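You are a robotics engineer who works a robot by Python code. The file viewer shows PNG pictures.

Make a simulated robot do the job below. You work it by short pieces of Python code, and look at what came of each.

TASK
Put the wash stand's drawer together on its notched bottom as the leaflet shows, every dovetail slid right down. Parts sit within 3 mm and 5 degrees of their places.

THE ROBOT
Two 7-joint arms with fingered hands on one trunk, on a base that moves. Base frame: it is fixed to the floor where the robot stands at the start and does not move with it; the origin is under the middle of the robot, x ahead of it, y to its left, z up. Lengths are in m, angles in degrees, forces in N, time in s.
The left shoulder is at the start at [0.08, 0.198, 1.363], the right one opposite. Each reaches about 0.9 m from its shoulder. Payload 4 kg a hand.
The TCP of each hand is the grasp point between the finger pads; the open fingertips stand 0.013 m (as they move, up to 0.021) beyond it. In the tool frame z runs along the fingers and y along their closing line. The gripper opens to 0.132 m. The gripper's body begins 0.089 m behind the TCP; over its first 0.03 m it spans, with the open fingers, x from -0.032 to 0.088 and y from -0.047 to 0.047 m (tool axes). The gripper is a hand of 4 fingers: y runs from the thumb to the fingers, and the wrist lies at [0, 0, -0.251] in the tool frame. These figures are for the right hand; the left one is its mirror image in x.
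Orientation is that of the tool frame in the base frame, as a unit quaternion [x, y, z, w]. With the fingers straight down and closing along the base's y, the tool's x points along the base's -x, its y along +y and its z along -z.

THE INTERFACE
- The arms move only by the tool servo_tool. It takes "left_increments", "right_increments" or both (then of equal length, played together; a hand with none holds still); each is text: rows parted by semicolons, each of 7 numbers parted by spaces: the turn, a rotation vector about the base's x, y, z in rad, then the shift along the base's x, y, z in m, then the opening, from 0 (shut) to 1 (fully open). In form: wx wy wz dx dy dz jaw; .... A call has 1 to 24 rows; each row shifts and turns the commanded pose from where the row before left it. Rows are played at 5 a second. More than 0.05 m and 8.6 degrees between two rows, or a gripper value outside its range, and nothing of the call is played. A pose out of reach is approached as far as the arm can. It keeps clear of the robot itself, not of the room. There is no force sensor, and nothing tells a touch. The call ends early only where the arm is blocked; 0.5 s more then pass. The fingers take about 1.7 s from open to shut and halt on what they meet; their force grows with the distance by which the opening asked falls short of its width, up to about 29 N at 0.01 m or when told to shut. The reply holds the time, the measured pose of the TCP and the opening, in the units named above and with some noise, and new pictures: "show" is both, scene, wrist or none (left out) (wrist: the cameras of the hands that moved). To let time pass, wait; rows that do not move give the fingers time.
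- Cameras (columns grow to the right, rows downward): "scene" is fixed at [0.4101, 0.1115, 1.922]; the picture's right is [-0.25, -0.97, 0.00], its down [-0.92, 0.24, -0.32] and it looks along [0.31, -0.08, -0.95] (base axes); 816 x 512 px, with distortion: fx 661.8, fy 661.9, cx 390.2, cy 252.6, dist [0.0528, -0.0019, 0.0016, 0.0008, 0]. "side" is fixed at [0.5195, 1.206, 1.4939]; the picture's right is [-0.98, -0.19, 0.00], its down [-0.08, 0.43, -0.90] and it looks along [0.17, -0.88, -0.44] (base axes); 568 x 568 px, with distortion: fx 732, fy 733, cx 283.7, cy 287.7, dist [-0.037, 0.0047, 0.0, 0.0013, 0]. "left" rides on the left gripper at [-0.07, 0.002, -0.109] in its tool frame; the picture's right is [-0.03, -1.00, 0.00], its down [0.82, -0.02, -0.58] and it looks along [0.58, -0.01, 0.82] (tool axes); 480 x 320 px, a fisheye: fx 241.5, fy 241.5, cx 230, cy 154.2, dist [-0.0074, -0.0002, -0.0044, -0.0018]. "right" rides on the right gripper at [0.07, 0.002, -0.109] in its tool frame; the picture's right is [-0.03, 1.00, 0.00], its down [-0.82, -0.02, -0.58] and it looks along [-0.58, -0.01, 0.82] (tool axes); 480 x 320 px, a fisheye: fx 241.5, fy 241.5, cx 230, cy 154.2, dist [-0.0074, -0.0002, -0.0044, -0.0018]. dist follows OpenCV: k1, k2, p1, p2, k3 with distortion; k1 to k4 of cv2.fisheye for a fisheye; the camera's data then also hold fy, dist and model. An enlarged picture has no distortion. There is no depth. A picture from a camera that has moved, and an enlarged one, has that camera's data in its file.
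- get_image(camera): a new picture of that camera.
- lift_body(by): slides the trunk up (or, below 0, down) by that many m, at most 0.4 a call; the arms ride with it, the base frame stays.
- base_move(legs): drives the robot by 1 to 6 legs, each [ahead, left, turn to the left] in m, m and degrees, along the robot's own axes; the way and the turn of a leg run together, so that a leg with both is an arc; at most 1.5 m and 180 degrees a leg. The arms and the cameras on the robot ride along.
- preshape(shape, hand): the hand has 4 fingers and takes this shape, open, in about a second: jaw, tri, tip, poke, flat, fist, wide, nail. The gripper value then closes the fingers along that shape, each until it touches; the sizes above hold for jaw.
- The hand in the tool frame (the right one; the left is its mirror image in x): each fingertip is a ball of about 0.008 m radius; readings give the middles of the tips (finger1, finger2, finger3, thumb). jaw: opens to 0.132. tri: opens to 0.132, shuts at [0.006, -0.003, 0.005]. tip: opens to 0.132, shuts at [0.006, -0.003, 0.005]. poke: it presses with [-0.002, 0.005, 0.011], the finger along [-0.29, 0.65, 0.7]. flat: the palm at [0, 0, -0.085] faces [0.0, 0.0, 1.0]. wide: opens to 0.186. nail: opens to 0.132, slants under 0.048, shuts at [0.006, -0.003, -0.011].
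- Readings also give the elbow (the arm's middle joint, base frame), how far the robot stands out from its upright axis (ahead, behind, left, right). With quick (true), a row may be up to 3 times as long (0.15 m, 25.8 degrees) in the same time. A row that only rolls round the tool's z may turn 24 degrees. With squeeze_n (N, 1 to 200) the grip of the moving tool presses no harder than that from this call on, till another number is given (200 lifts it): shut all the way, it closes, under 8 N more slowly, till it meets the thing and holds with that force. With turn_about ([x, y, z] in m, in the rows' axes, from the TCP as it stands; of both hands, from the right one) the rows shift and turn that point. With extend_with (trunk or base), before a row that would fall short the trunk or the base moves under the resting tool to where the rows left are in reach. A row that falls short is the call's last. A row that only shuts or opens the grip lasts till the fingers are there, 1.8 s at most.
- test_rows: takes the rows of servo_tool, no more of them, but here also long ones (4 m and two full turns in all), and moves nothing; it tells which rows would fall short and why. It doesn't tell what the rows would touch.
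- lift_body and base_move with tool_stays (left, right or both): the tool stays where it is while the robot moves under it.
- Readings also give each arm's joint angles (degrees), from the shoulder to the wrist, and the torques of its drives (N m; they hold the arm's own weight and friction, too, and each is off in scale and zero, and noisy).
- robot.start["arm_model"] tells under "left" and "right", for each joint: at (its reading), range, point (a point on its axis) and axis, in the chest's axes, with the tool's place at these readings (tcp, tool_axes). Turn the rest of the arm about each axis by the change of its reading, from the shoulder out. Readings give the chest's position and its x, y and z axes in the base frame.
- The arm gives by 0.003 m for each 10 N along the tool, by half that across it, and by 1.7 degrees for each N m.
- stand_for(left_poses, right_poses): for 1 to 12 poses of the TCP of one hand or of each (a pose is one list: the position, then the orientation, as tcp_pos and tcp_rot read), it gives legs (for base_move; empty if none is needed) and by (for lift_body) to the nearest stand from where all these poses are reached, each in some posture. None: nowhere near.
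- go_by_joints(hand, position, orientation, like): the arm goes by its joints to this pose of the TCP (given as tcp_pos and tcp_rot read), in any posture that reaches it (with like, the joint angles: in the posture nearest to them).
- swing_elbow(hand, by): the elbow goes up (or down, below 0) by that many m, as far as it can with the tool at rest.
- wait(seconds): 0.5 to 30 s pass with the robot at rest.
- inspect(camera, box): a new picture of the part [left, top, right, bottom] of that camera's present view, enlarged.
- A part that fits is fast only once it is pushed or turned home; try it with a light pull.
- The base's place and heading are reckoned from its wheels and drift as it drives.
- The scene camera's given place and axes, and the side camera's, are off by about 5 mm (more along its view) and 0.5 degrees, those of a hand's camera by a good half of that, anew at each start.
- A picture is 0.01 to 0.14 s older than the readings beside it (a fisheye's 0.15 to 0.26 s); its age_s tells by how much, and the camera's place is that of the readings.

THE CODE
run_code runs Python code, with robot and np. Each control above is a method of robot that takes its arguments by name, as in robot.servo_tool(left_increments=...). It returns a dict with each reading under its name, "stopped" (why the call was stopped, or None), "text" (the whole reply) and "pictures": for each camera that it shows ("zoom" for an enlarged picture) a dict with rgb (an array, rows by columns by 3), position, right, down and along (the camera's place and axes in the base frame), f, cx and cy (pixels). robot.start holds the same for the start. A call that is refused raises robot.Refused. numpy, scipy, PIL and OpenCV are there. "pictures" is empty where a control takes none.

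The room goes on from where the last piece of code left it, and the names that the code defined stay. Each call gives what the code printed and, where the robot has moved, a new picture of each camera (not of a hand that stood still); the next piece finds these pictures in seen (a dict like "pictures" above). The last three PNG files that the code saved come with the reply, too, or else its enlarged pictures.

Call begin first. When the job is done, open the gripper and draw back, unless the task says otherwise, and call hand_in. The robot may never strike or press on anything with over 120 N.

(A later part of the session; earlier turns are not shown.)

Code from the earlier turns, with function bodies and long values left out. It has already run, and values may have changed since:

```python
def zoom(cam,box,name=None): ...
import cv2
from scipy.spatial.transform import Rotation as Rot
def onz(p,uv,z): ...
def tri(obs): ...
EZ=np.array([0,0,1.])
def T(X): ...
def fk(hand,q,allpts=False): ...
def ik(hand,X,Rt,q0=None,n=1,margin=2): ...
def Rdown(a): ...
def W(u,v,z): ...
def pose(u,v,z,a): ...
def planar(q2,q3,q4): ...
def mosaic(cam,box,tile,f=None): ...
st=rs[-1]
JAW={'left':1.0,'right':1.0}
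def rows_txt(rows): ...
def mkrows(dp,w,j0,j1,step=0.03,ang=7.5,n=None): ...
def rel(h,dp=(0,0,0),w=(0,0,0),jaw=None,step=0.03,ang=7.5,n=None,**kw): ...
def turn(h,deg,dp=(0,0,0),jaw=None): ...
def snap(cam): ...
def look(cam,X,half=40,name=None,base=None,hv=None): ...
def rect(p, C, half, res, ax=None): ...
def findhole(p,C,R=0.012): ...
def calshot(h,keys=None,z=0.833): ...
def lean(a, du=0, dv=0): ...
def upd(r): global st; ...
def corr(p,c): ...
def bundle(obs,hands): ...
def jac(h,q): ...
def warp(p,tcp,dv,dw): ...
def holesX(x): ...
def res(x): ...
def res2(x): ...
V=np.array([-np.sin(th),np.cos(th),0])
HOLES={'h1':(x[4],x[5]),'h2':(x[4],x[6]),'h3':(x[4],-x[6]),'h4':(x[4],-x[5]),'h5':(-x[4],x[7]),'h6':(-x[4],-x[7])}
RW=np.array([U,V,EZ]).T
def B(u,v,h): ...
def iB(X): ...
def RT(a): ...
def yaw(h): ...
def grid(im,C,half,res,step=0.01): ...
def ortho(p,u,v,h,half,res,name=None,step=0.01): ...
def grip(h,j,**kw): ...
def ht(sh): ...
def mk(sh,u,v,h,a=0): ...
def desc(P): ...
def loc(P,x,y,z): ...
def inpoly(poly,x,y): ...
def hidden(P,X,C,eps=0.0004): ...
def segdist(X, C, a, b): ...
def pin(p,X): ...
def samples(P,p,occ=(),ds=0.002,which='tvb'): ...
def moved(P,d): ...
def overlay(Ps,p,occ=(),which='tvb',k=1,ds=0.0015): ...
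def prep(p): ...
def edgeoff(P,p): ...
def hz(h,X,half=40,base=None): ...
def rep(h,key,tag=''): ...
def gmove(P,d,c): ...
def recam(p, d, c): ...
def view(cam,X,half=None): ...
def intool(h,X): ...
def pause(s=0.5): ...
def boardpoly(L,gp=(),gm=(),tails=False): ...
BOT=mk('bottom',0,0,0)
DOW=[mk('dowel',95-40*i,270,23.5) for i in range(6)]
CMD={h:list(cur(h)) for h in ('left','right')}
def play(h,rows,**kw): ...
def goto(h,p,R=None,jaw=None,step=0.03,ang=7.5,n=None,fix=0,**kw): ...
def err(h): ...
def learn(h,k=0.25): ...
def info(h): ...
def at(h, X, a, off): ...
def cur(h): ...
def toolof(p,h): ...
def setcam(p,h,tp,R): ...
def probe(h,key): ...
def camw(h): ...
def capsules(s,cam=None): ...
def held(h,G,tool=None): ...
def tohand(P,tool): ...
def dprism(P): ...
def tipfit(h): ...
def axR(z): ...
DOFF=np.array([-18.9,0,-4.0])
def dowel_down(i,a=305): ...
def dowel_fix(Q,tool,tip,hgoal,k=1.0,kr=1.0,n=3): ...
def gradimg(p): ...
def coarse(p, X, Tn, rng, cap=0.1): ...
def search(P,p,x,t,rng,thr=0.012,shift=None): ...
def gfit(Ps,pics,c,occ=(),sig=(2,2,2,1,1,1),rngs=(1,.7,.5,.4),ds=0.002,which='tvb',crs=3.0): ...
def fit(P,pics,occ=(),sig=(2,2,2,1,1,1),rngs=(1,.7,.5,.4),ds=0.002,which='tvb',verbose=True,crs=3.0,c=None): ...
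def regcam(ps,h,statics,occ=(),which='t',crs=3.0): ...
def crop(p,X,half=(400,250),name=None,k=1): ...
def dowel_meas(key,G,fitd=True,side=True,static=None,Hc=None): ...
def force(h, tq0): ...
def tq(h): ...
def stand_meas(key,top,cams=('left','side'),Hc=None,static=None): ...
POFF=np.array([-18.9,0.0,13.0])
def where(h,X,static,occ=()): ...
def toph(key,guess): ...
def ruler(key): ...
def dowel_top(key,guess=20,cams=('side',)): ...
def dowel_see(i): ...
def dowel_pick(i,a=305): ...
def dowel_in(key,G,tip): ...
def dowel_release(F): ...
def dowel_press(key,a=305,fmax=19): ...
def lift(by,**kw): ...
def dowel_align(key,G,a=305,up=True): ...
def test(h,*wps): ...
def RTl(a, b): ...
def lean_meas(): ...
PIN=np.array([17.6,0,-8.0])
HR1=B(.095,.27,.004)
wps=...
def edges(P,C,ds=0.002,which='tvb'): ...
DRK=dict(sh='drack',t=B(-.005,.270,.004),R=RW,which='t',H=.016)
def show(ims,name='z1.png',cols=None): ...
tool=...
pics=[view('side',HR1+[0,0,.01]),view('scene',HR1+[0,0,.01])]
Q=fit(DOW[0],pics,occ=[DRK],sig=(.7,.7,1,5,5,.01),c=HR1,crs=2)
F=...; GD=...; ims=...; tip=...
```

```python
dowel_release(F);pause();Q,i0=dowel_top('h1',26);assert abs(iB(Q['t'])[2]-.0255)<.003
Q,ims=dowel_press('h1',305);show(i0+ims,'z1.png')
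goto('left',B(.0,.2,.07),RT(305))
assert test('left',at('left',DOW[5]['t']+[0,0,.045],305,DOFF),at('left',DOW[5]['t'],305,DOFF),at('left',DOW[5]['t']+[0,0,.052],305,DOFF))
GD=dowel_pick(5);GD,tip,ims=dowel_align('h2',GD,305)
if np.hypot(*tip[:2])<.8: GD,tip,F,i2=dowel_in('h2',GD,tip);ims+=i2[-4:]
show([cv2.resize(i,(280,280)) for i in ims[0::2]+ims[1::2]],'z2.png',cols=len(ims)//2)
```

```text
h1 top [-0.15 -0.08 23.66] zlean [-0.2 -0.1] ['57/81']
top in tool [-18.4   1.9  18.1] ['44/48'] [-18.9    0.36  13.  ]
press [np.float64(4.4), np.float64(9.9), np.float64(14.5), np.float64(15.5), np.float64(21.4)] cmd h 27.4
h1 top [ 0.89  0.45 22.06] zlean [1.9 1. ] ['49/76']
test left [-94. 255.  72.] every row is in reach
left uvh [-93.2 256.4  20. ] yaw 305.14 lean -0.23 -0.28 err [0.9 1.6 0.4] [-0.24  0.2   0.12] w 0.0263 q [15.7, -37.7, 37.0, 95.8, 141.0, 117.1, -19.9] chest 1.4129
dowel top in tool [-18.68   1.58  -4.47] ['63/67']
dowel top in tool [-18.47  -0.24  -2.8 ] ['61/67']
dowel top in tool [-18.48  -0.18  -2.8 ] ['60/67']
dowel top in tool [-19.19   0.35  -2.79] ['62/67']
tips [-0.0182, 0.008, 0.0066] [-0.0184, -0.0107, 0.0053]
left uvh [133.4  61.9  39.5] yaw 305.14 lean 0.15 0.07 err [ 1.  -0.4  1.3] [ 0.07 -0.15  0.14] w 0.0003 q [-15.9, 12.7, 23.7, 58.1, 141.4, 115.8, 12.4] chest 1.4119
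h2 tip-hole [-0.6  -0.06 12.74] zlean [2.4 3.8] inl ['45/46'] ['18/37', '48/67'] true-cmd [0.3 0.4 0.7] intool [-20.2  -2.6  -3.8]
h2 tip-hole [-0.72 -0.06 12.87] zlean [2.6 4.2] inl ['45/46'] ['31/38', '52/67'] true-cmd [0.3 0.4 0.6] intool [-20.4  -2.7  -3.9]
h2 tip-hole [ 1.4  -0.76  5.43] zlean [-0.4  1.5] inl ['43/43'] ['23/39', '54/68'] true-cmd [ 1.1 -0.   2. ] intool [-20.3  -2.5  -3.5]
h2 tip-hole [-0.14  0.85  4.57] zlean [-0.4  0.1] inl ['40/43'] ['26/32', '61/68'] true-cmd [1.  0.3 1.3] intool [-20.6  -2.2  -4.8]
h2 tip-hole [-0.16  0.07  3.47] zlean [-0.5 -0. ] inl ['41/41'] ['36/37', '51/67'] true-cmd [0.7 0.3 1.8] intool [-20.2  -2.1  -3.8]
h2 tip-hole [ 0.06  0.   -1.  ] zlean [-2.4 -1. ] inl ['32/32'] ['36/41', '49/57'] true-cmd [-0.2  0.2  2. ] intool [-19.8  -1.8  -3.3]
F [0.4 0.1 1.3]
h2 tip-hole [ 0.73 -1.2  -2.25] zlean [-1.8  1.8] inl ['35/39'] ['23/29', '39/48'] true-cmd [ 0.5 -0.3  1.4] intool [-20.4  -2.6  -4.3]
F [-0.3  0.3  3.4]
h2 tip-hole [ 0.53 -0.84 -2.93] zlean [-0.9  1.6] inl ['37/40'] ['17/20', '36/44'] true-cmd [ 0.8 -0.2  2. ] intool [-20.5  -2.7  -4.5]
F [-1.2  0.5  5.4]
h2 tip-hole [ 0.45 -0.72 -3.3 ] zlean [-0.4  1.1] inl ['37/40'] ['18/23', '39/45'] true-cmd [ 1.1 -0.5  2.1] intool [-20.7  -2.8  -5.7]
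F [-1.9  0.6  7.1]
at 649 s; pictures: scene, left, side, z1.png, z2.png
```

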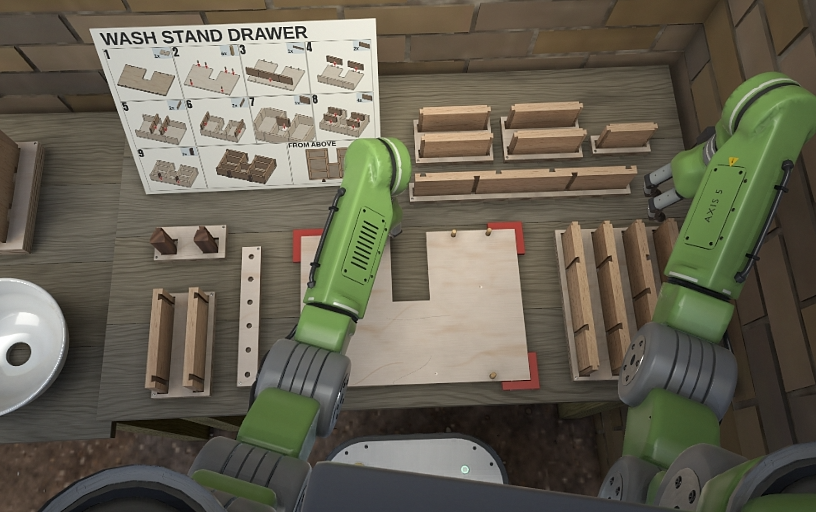

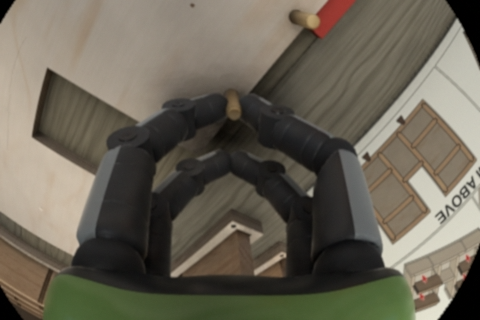

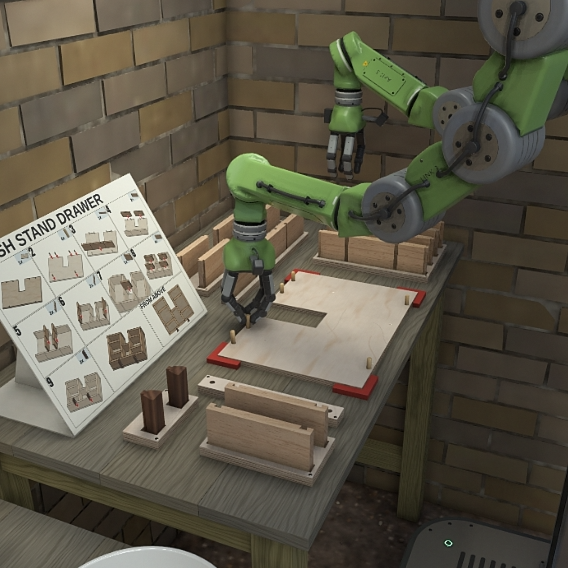

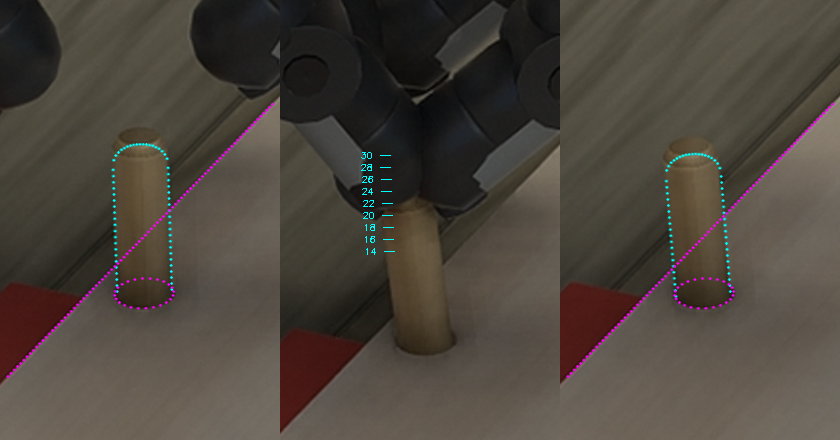

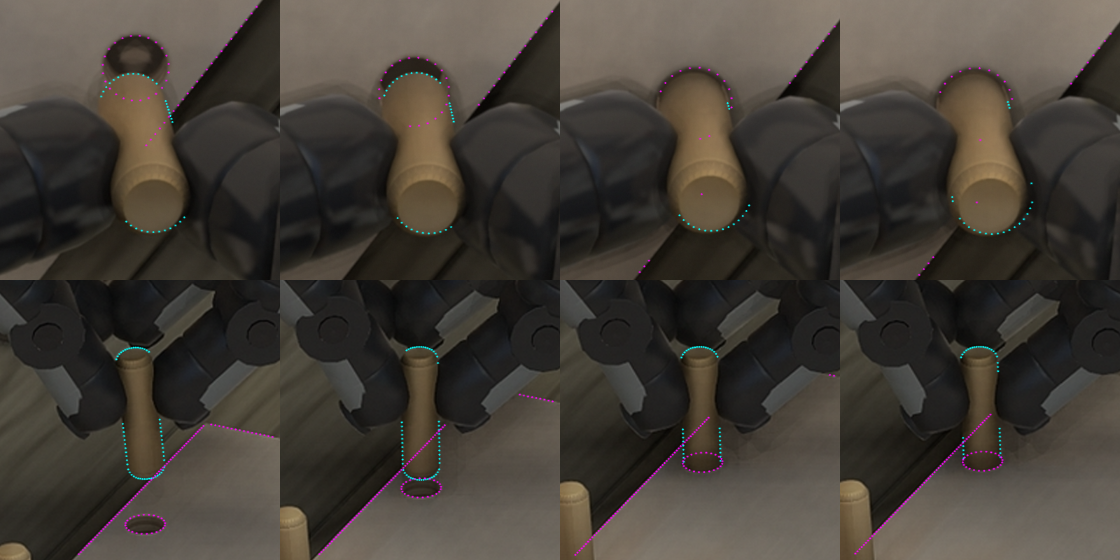

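```python
def dowel_press(key,a=305,fmax=21,top=26):
    grip('left',0,squeeze_n=200);Hc=B(*HOLES[key],0);pause();ft=st['left_fingertips'];off=np.array([-18.9,(ft[0][1]+ft[3][1])*500*.8,13.0])
    goto('left',*at('left',Hc+[0,0,top/1000+.005],a,off),n=3);pause()
    tool,p,inl=where('left',Hc,[BOT],[dprism(dict(t=Hc+[0,0,top/1000],R=RW))]);e=(Hc+[0,0,top/1000]-tool[0])@tool[1]*1000;print('top in tool',np.round(e,1),inl,off)
    d=e-off;d[2]=np.clip(d[2]-1,0,6);d[:2]=np.clip(d[:2],-2,2)*.8;rel('left',CMD['left'][1]@d/1000,n=2);pause();tq0=tq('left');Fs=[];F=np.zeros(3)
    for k in range(9):
        rel('left',RW@np.r_[np.clip(F[:2]*.25,-.7,.7),-2.5]/1000,n=2);pause();F=force('left',tq0);Fs.append(np.round(F,1).tolist())
        if F[2]>fmax or iB(CMD['left'][0])[2]<.022: break
    print('press',Fs,'cmd h %.1f'%(iB(CMD['left'][0])[2]*1000));im=ruler(key)
    rel('left',EZ*.045,n=5);grip('left',.2);pause();return [im,ruler(key)]
dowel_release(F);pause();i0=[ruler('h2')]
ims=dowel_press('h2',305)
goto('left',*at('left',B(*HOLES['h1'],.05),305,POFF));i1=dowel_press('h1',305,top=24.5,fmax=24)
show(i0+ims+i1)
```

```text
top in tool [-19.7   0.9  18.6] ['41/43'] [-18.9    0.52  13.  ]
press [[-2.4, 0.7, 6.0], [-3.0, 1.0, 9.3], [-4.0, 1.3, 13.4], [-3.5, 0.5, 14.7], [-2.6, 0.3, 11.8], [-0.4, 0.2, 0.8], [-0.0, 0.0, 0.4]] cmd h 21.9
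top in tool [-18.1   2.8  19.9] ['43/43'] [-18.9    1.92  13.  ]
press [[-0.7, 0.1, 1.0], [-2.7, 1.3, 8.4], [-3.4, 1.6, 13.3], [-2.3, 1.3, 12.0], [-5.0, 3.4, 16.3], [-3.3, 2.0, 18.3]] cmd h 21.6
at 691 s; pictures: scene, left, side, z1.png
```

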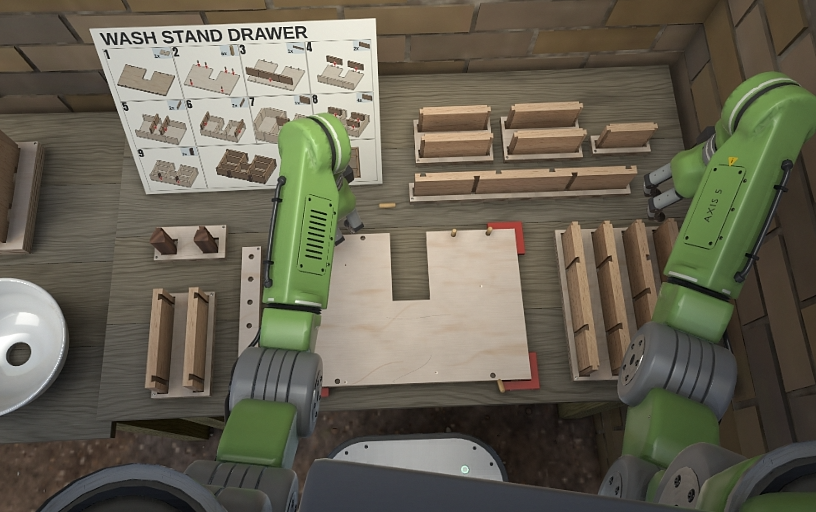

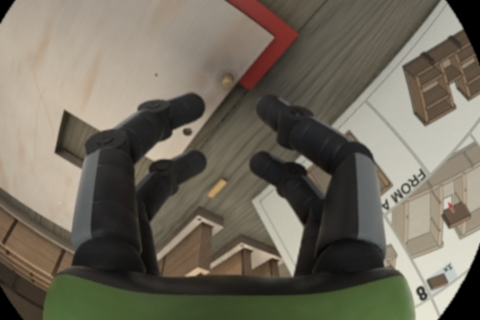

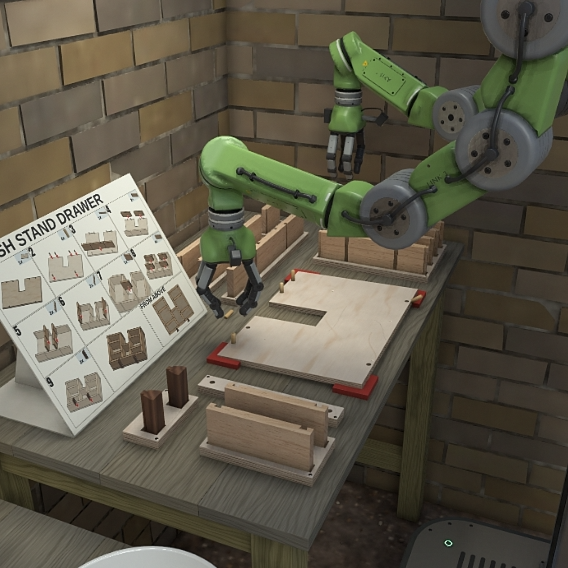

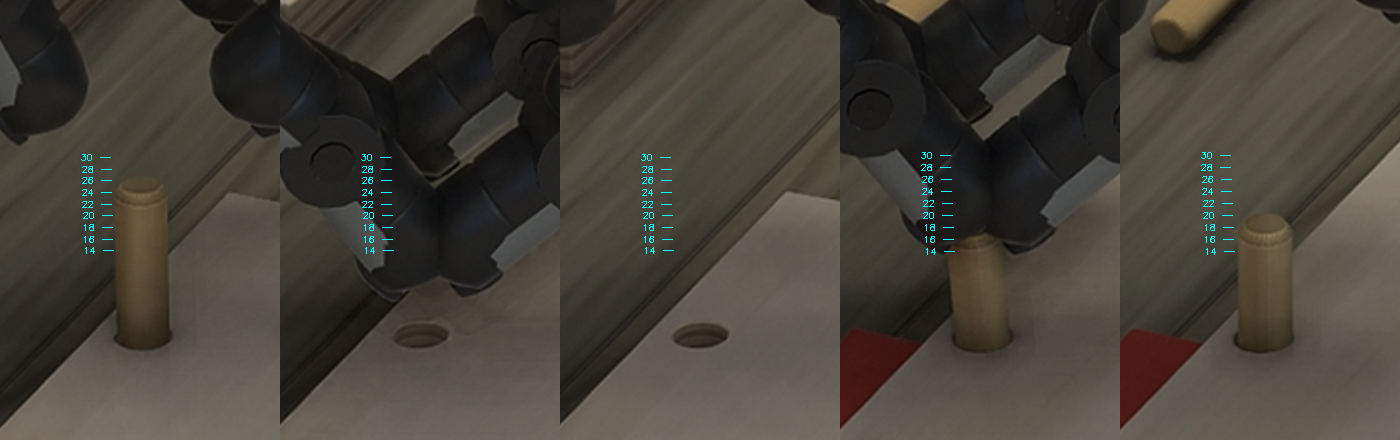

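```python
goto('left',B(.08,.22,.15),RT(0));goto('left',B(-.05,.5,.16),RT(45));goto('left',B(-.37,.60,.16),RT(90));pause()
a=zoom('scene',[270,180,560,420],'z1.png');b=zoom('side',[190,240,470,440],'z2.png');c=zoom('scene',[180,370,560,512],'z3.png')
```

```text
at 702 s; pictures: scene, left, side, z1.png, z2.png, z3.png
```

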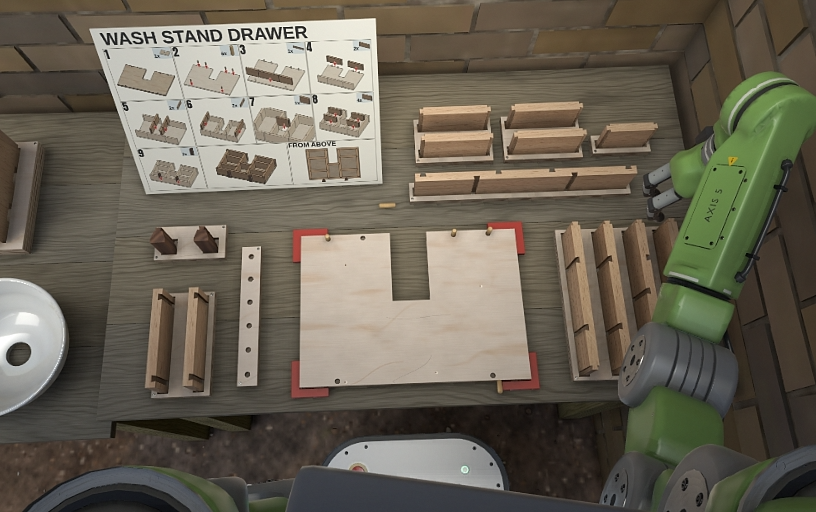

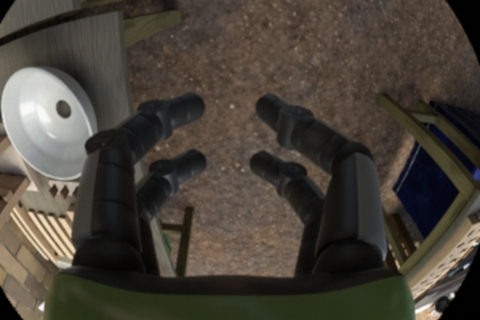

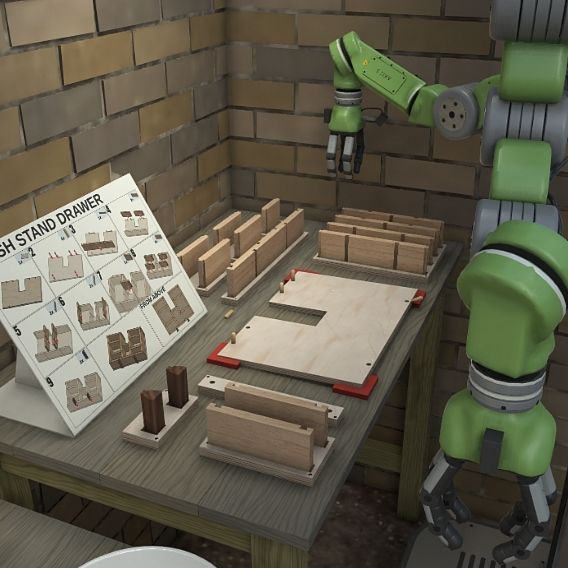

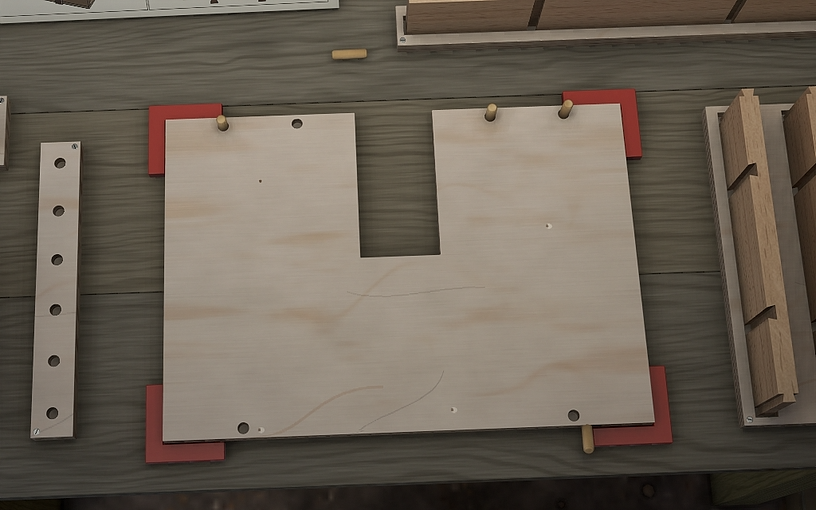

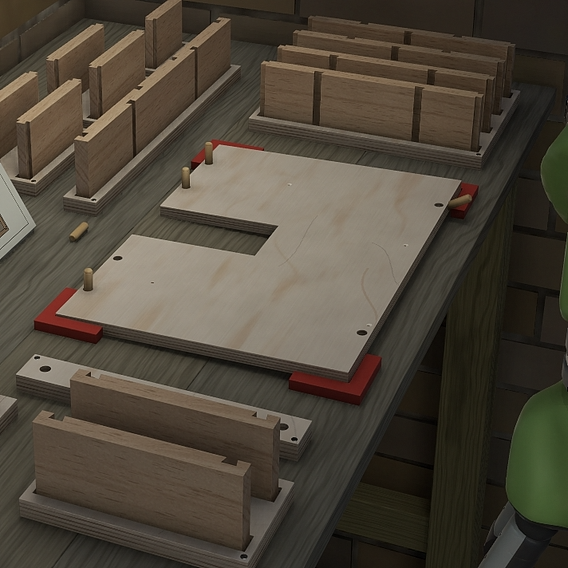

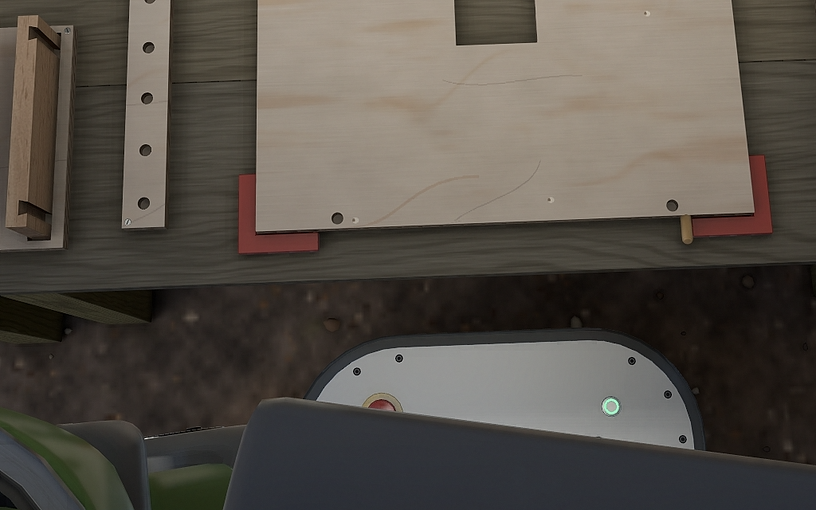

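```python
def tiles(cam,Xs): return [view(cam,X) for X in Xs]
cs=[B(-.11,.15,0),B(-.11,-.15,0),B(.11,.14,0),B(.11,-.14,0)]
ps=tiles('scene',cs);pd=tiles('side',cs)
P=mk('bottom',0,0,4);P['R']=Rot.from_rotvec(V*np.radians(1.7)).as_matrix()@P['R'];P['which']='t'
Q=fit(P,ps+pd,sig=(3,3,5,2,2,1),crs=5);Q=fit(Q,ps+pd,sig=(3,3,5,2,2,1),crs=2)
for c in [(-130,186),(-130,-186),(130,186),(130,-186)]: print(c,iB(loc(Q,*c,0))*1000)
show([overlay([Q],x,which='t') for x in (ps[0],ps[1],pd[0],pd[1])],cols=2)
show([overlay([Q],x,which='t') for x in (ps[2],ps[3],pd[2],pd[3])],'z2.png',cols=2)
```

```text
bottom top uvh [ 0.66 -0.07  3.51] yaw 0.03 zlean(u,v) 1.58 0.01 | sd [0.02 0.02 0.02] [0.01 0.01 0.01] | in ['139/139', '113/141', '196/218', '179/217', '167/168', '202/204', '225/242', '265/331']
bottom top uvh [ 0.66 -0.07  3.51] yaw 0.03 zlean(u,v) 1.58 0.01 | sd [0.02 0.02 0.02] [0.01 0.01 0.01] | in ['139/139', '113/141', '196/218', '179/217', '167/168', '202/204', '225/242', '265/331']
(-130, 186) [-129.4095  185.8482    7.0654]
(-130, -186) [-129.1812 -186.1518    7.1112]
(130, 186) [130.4922 186.0067  -0.0824]
(130, -186) [ 130.7204 -185.9932   -0.0366]
at 702 s; pictures: z1.png, z2.png
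```

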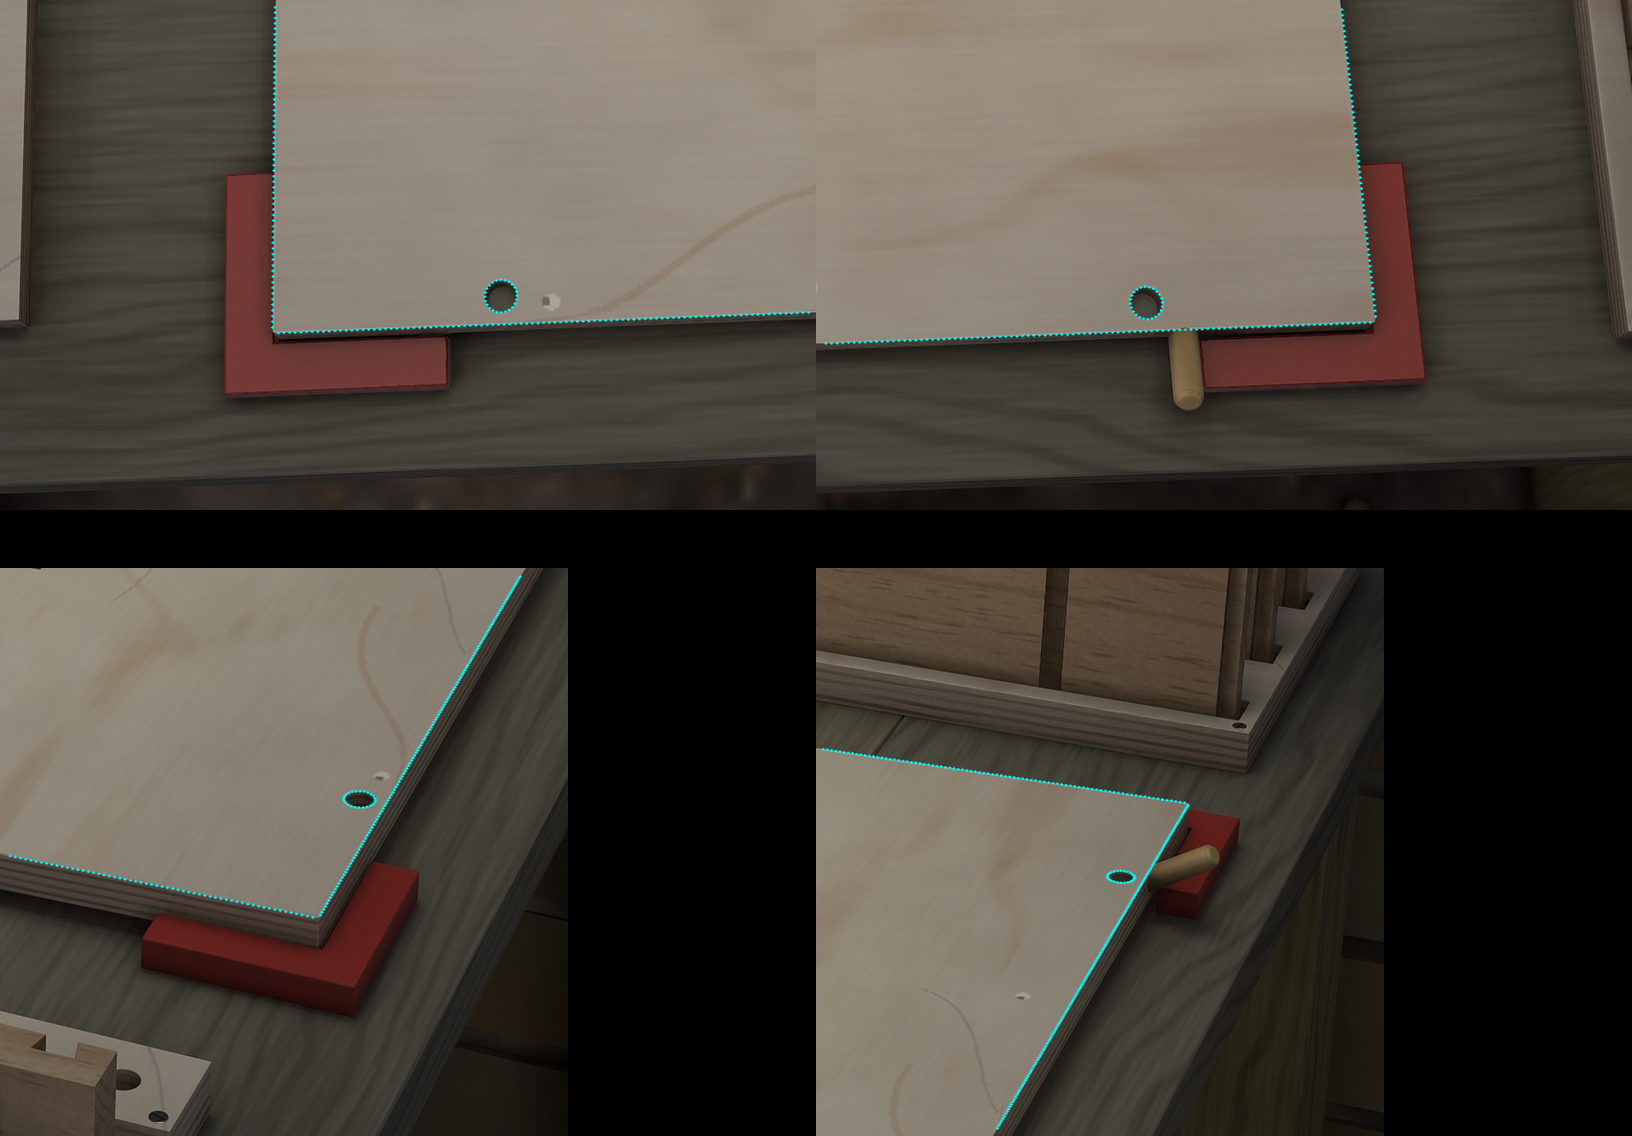

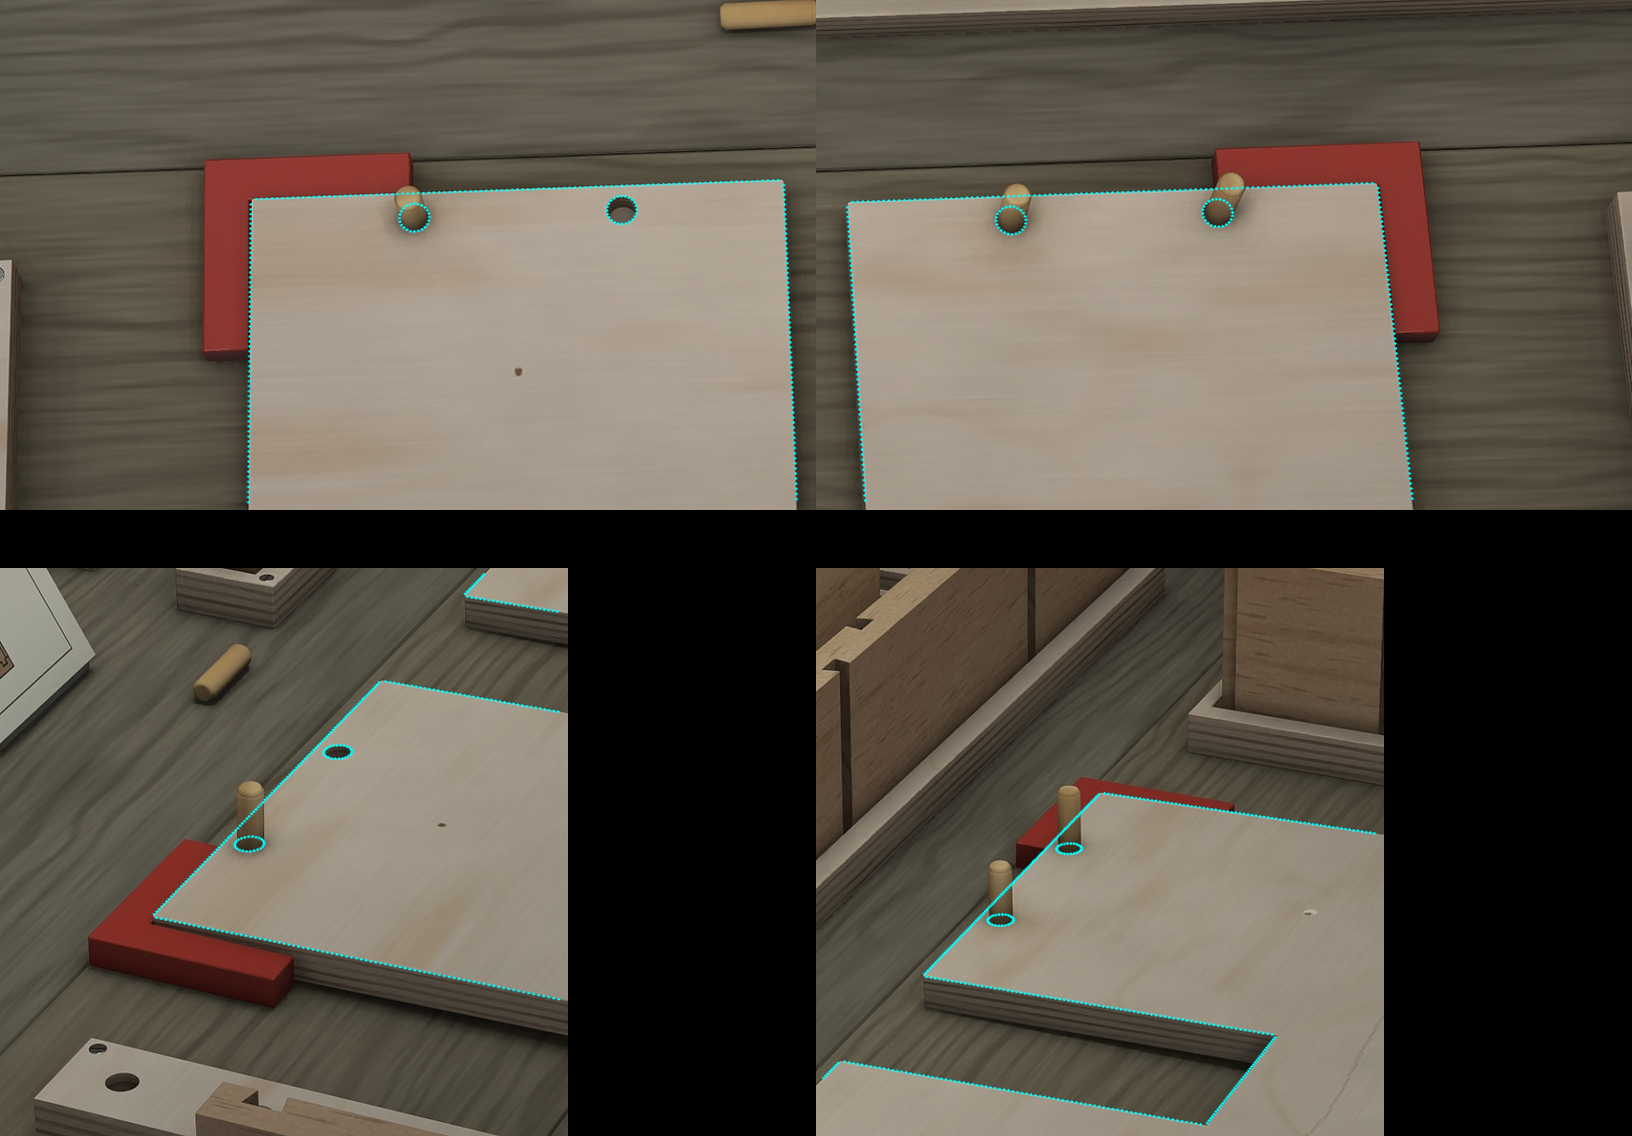

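```python
a=zoom('side',[300,420,448,568]);b=zoom('side',[420,420,568,568]);c=zoom('left',[100,0,400,280])
show([a['rgb'],b['rgb'],c['rgb']],'z1.png')
show([zoom('scene',bx)['rgb'] for bx in ([0,400,180,512],[170,400,350,512],[330,390,510,502],[480,390,660,502])],'z2.png',cols=2)
show([zoom('scene',bx)['rgb'] for bx in ([380,50,700,250],[0,90,320,290],[520,200,816,400],[0,240,320,440])],'z3.png',cols=2)
```

```text
at 702 s; pictures: z1.png, z2.png, z3.png
```

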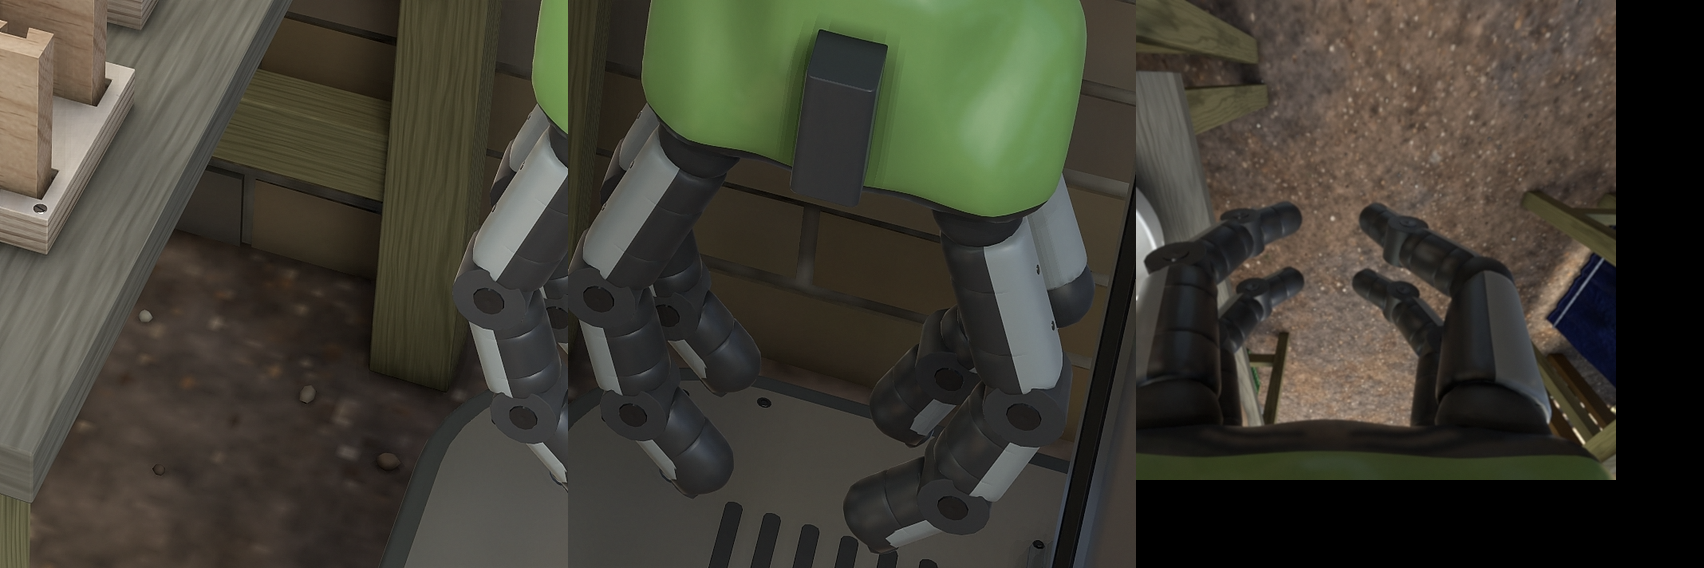

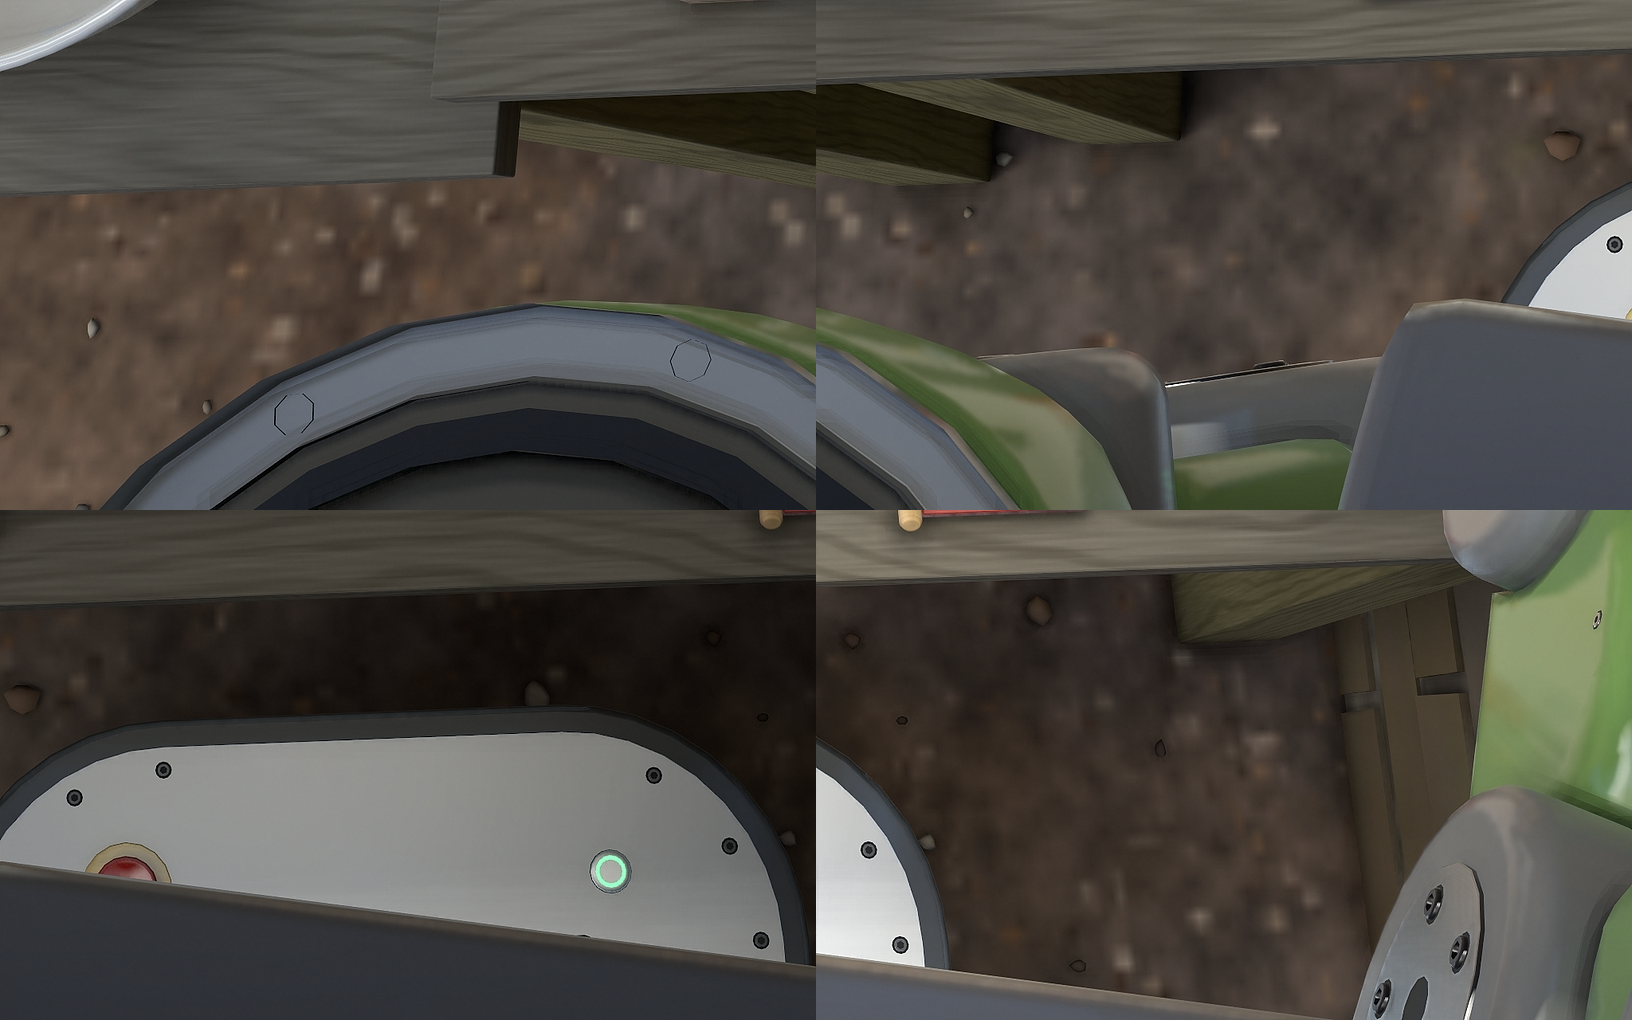

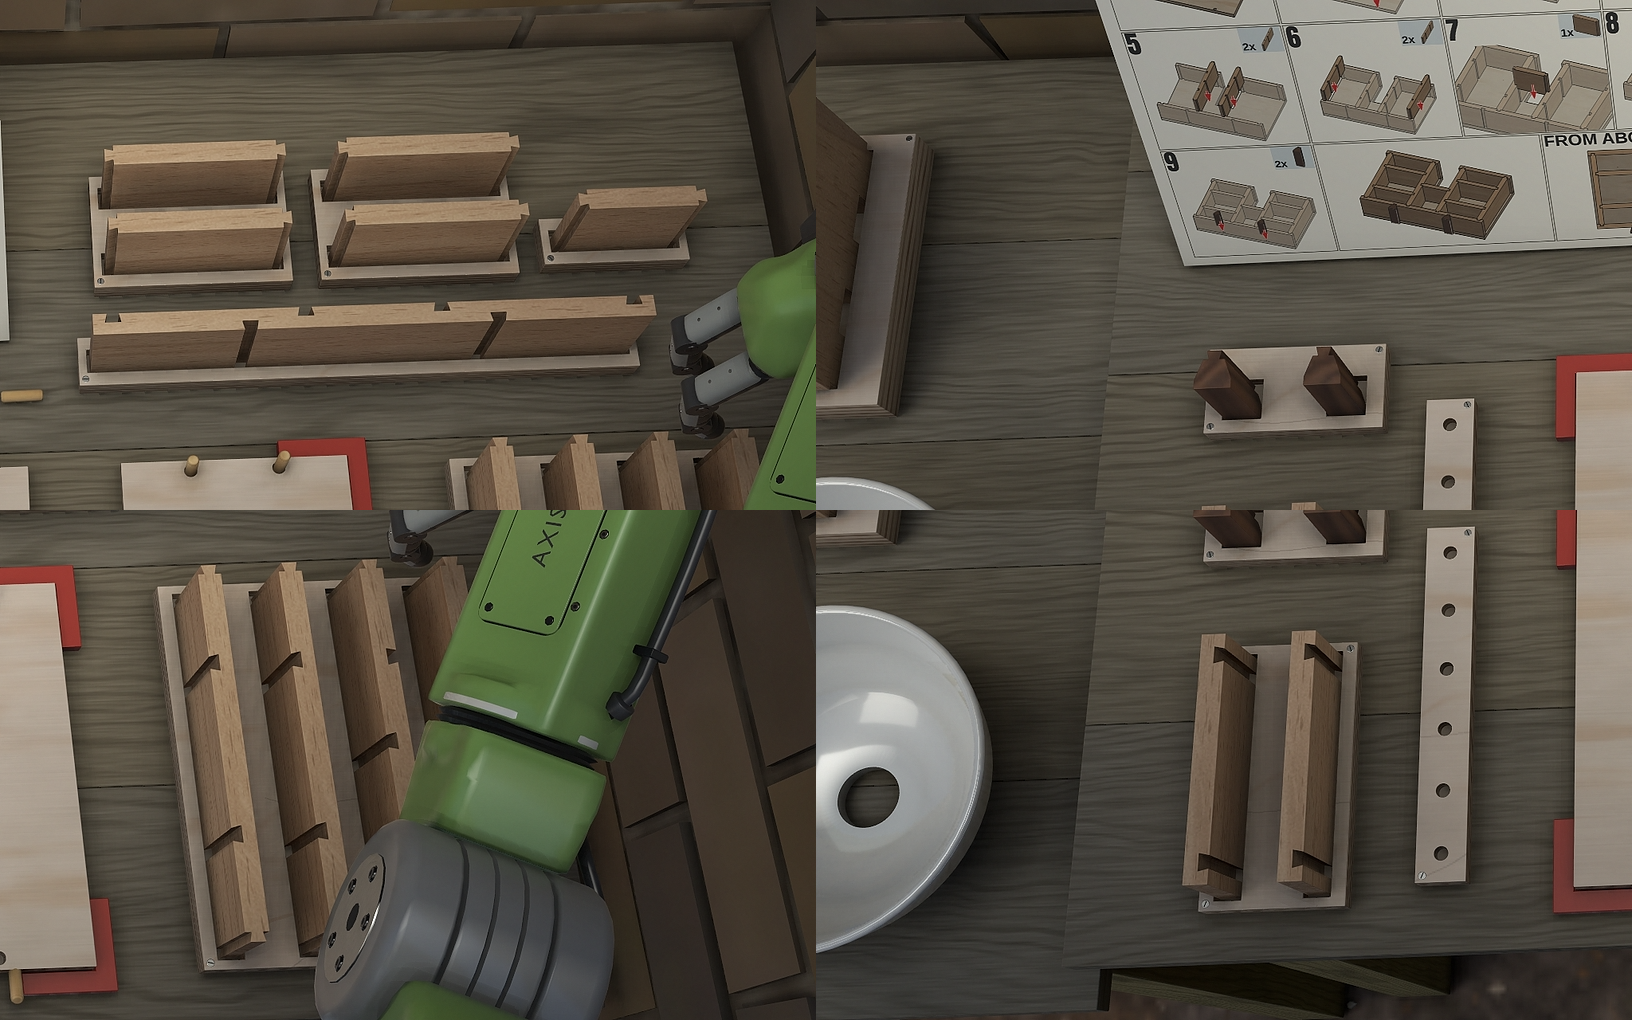

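```python
grip('left',1.0)
goto('left',B(-.33,.56,.14),RT(0));goto('left',B(-.29,.52,.12),RT(280));pause();info('left')
b0=snap('left');show([cv2.resize(b0['rgb'],None,fx=2,fy=2,interpolation=cv2.INTER_CUBIC)],'z1.png')
show([zoom('left',[x,y,x+110,y+110])['rgb'] for y in (10,110) for x in (90,190,290)],'z2.png',cols=3)
```

```text
left uvh [-288.9  520.3  121.5] yaw 279.80 lean 0.16 0.03 err [1.1 0.3 1.5] [ 0.03 -0.16 -0.2 ] w 0.1313 q [84.2, -38.2, 74.1, 66.7, 134.0, 128.7, -120.4] chest 1.4187
at 710 s; pictures: scene, left, side, z1.png, z2.png
```

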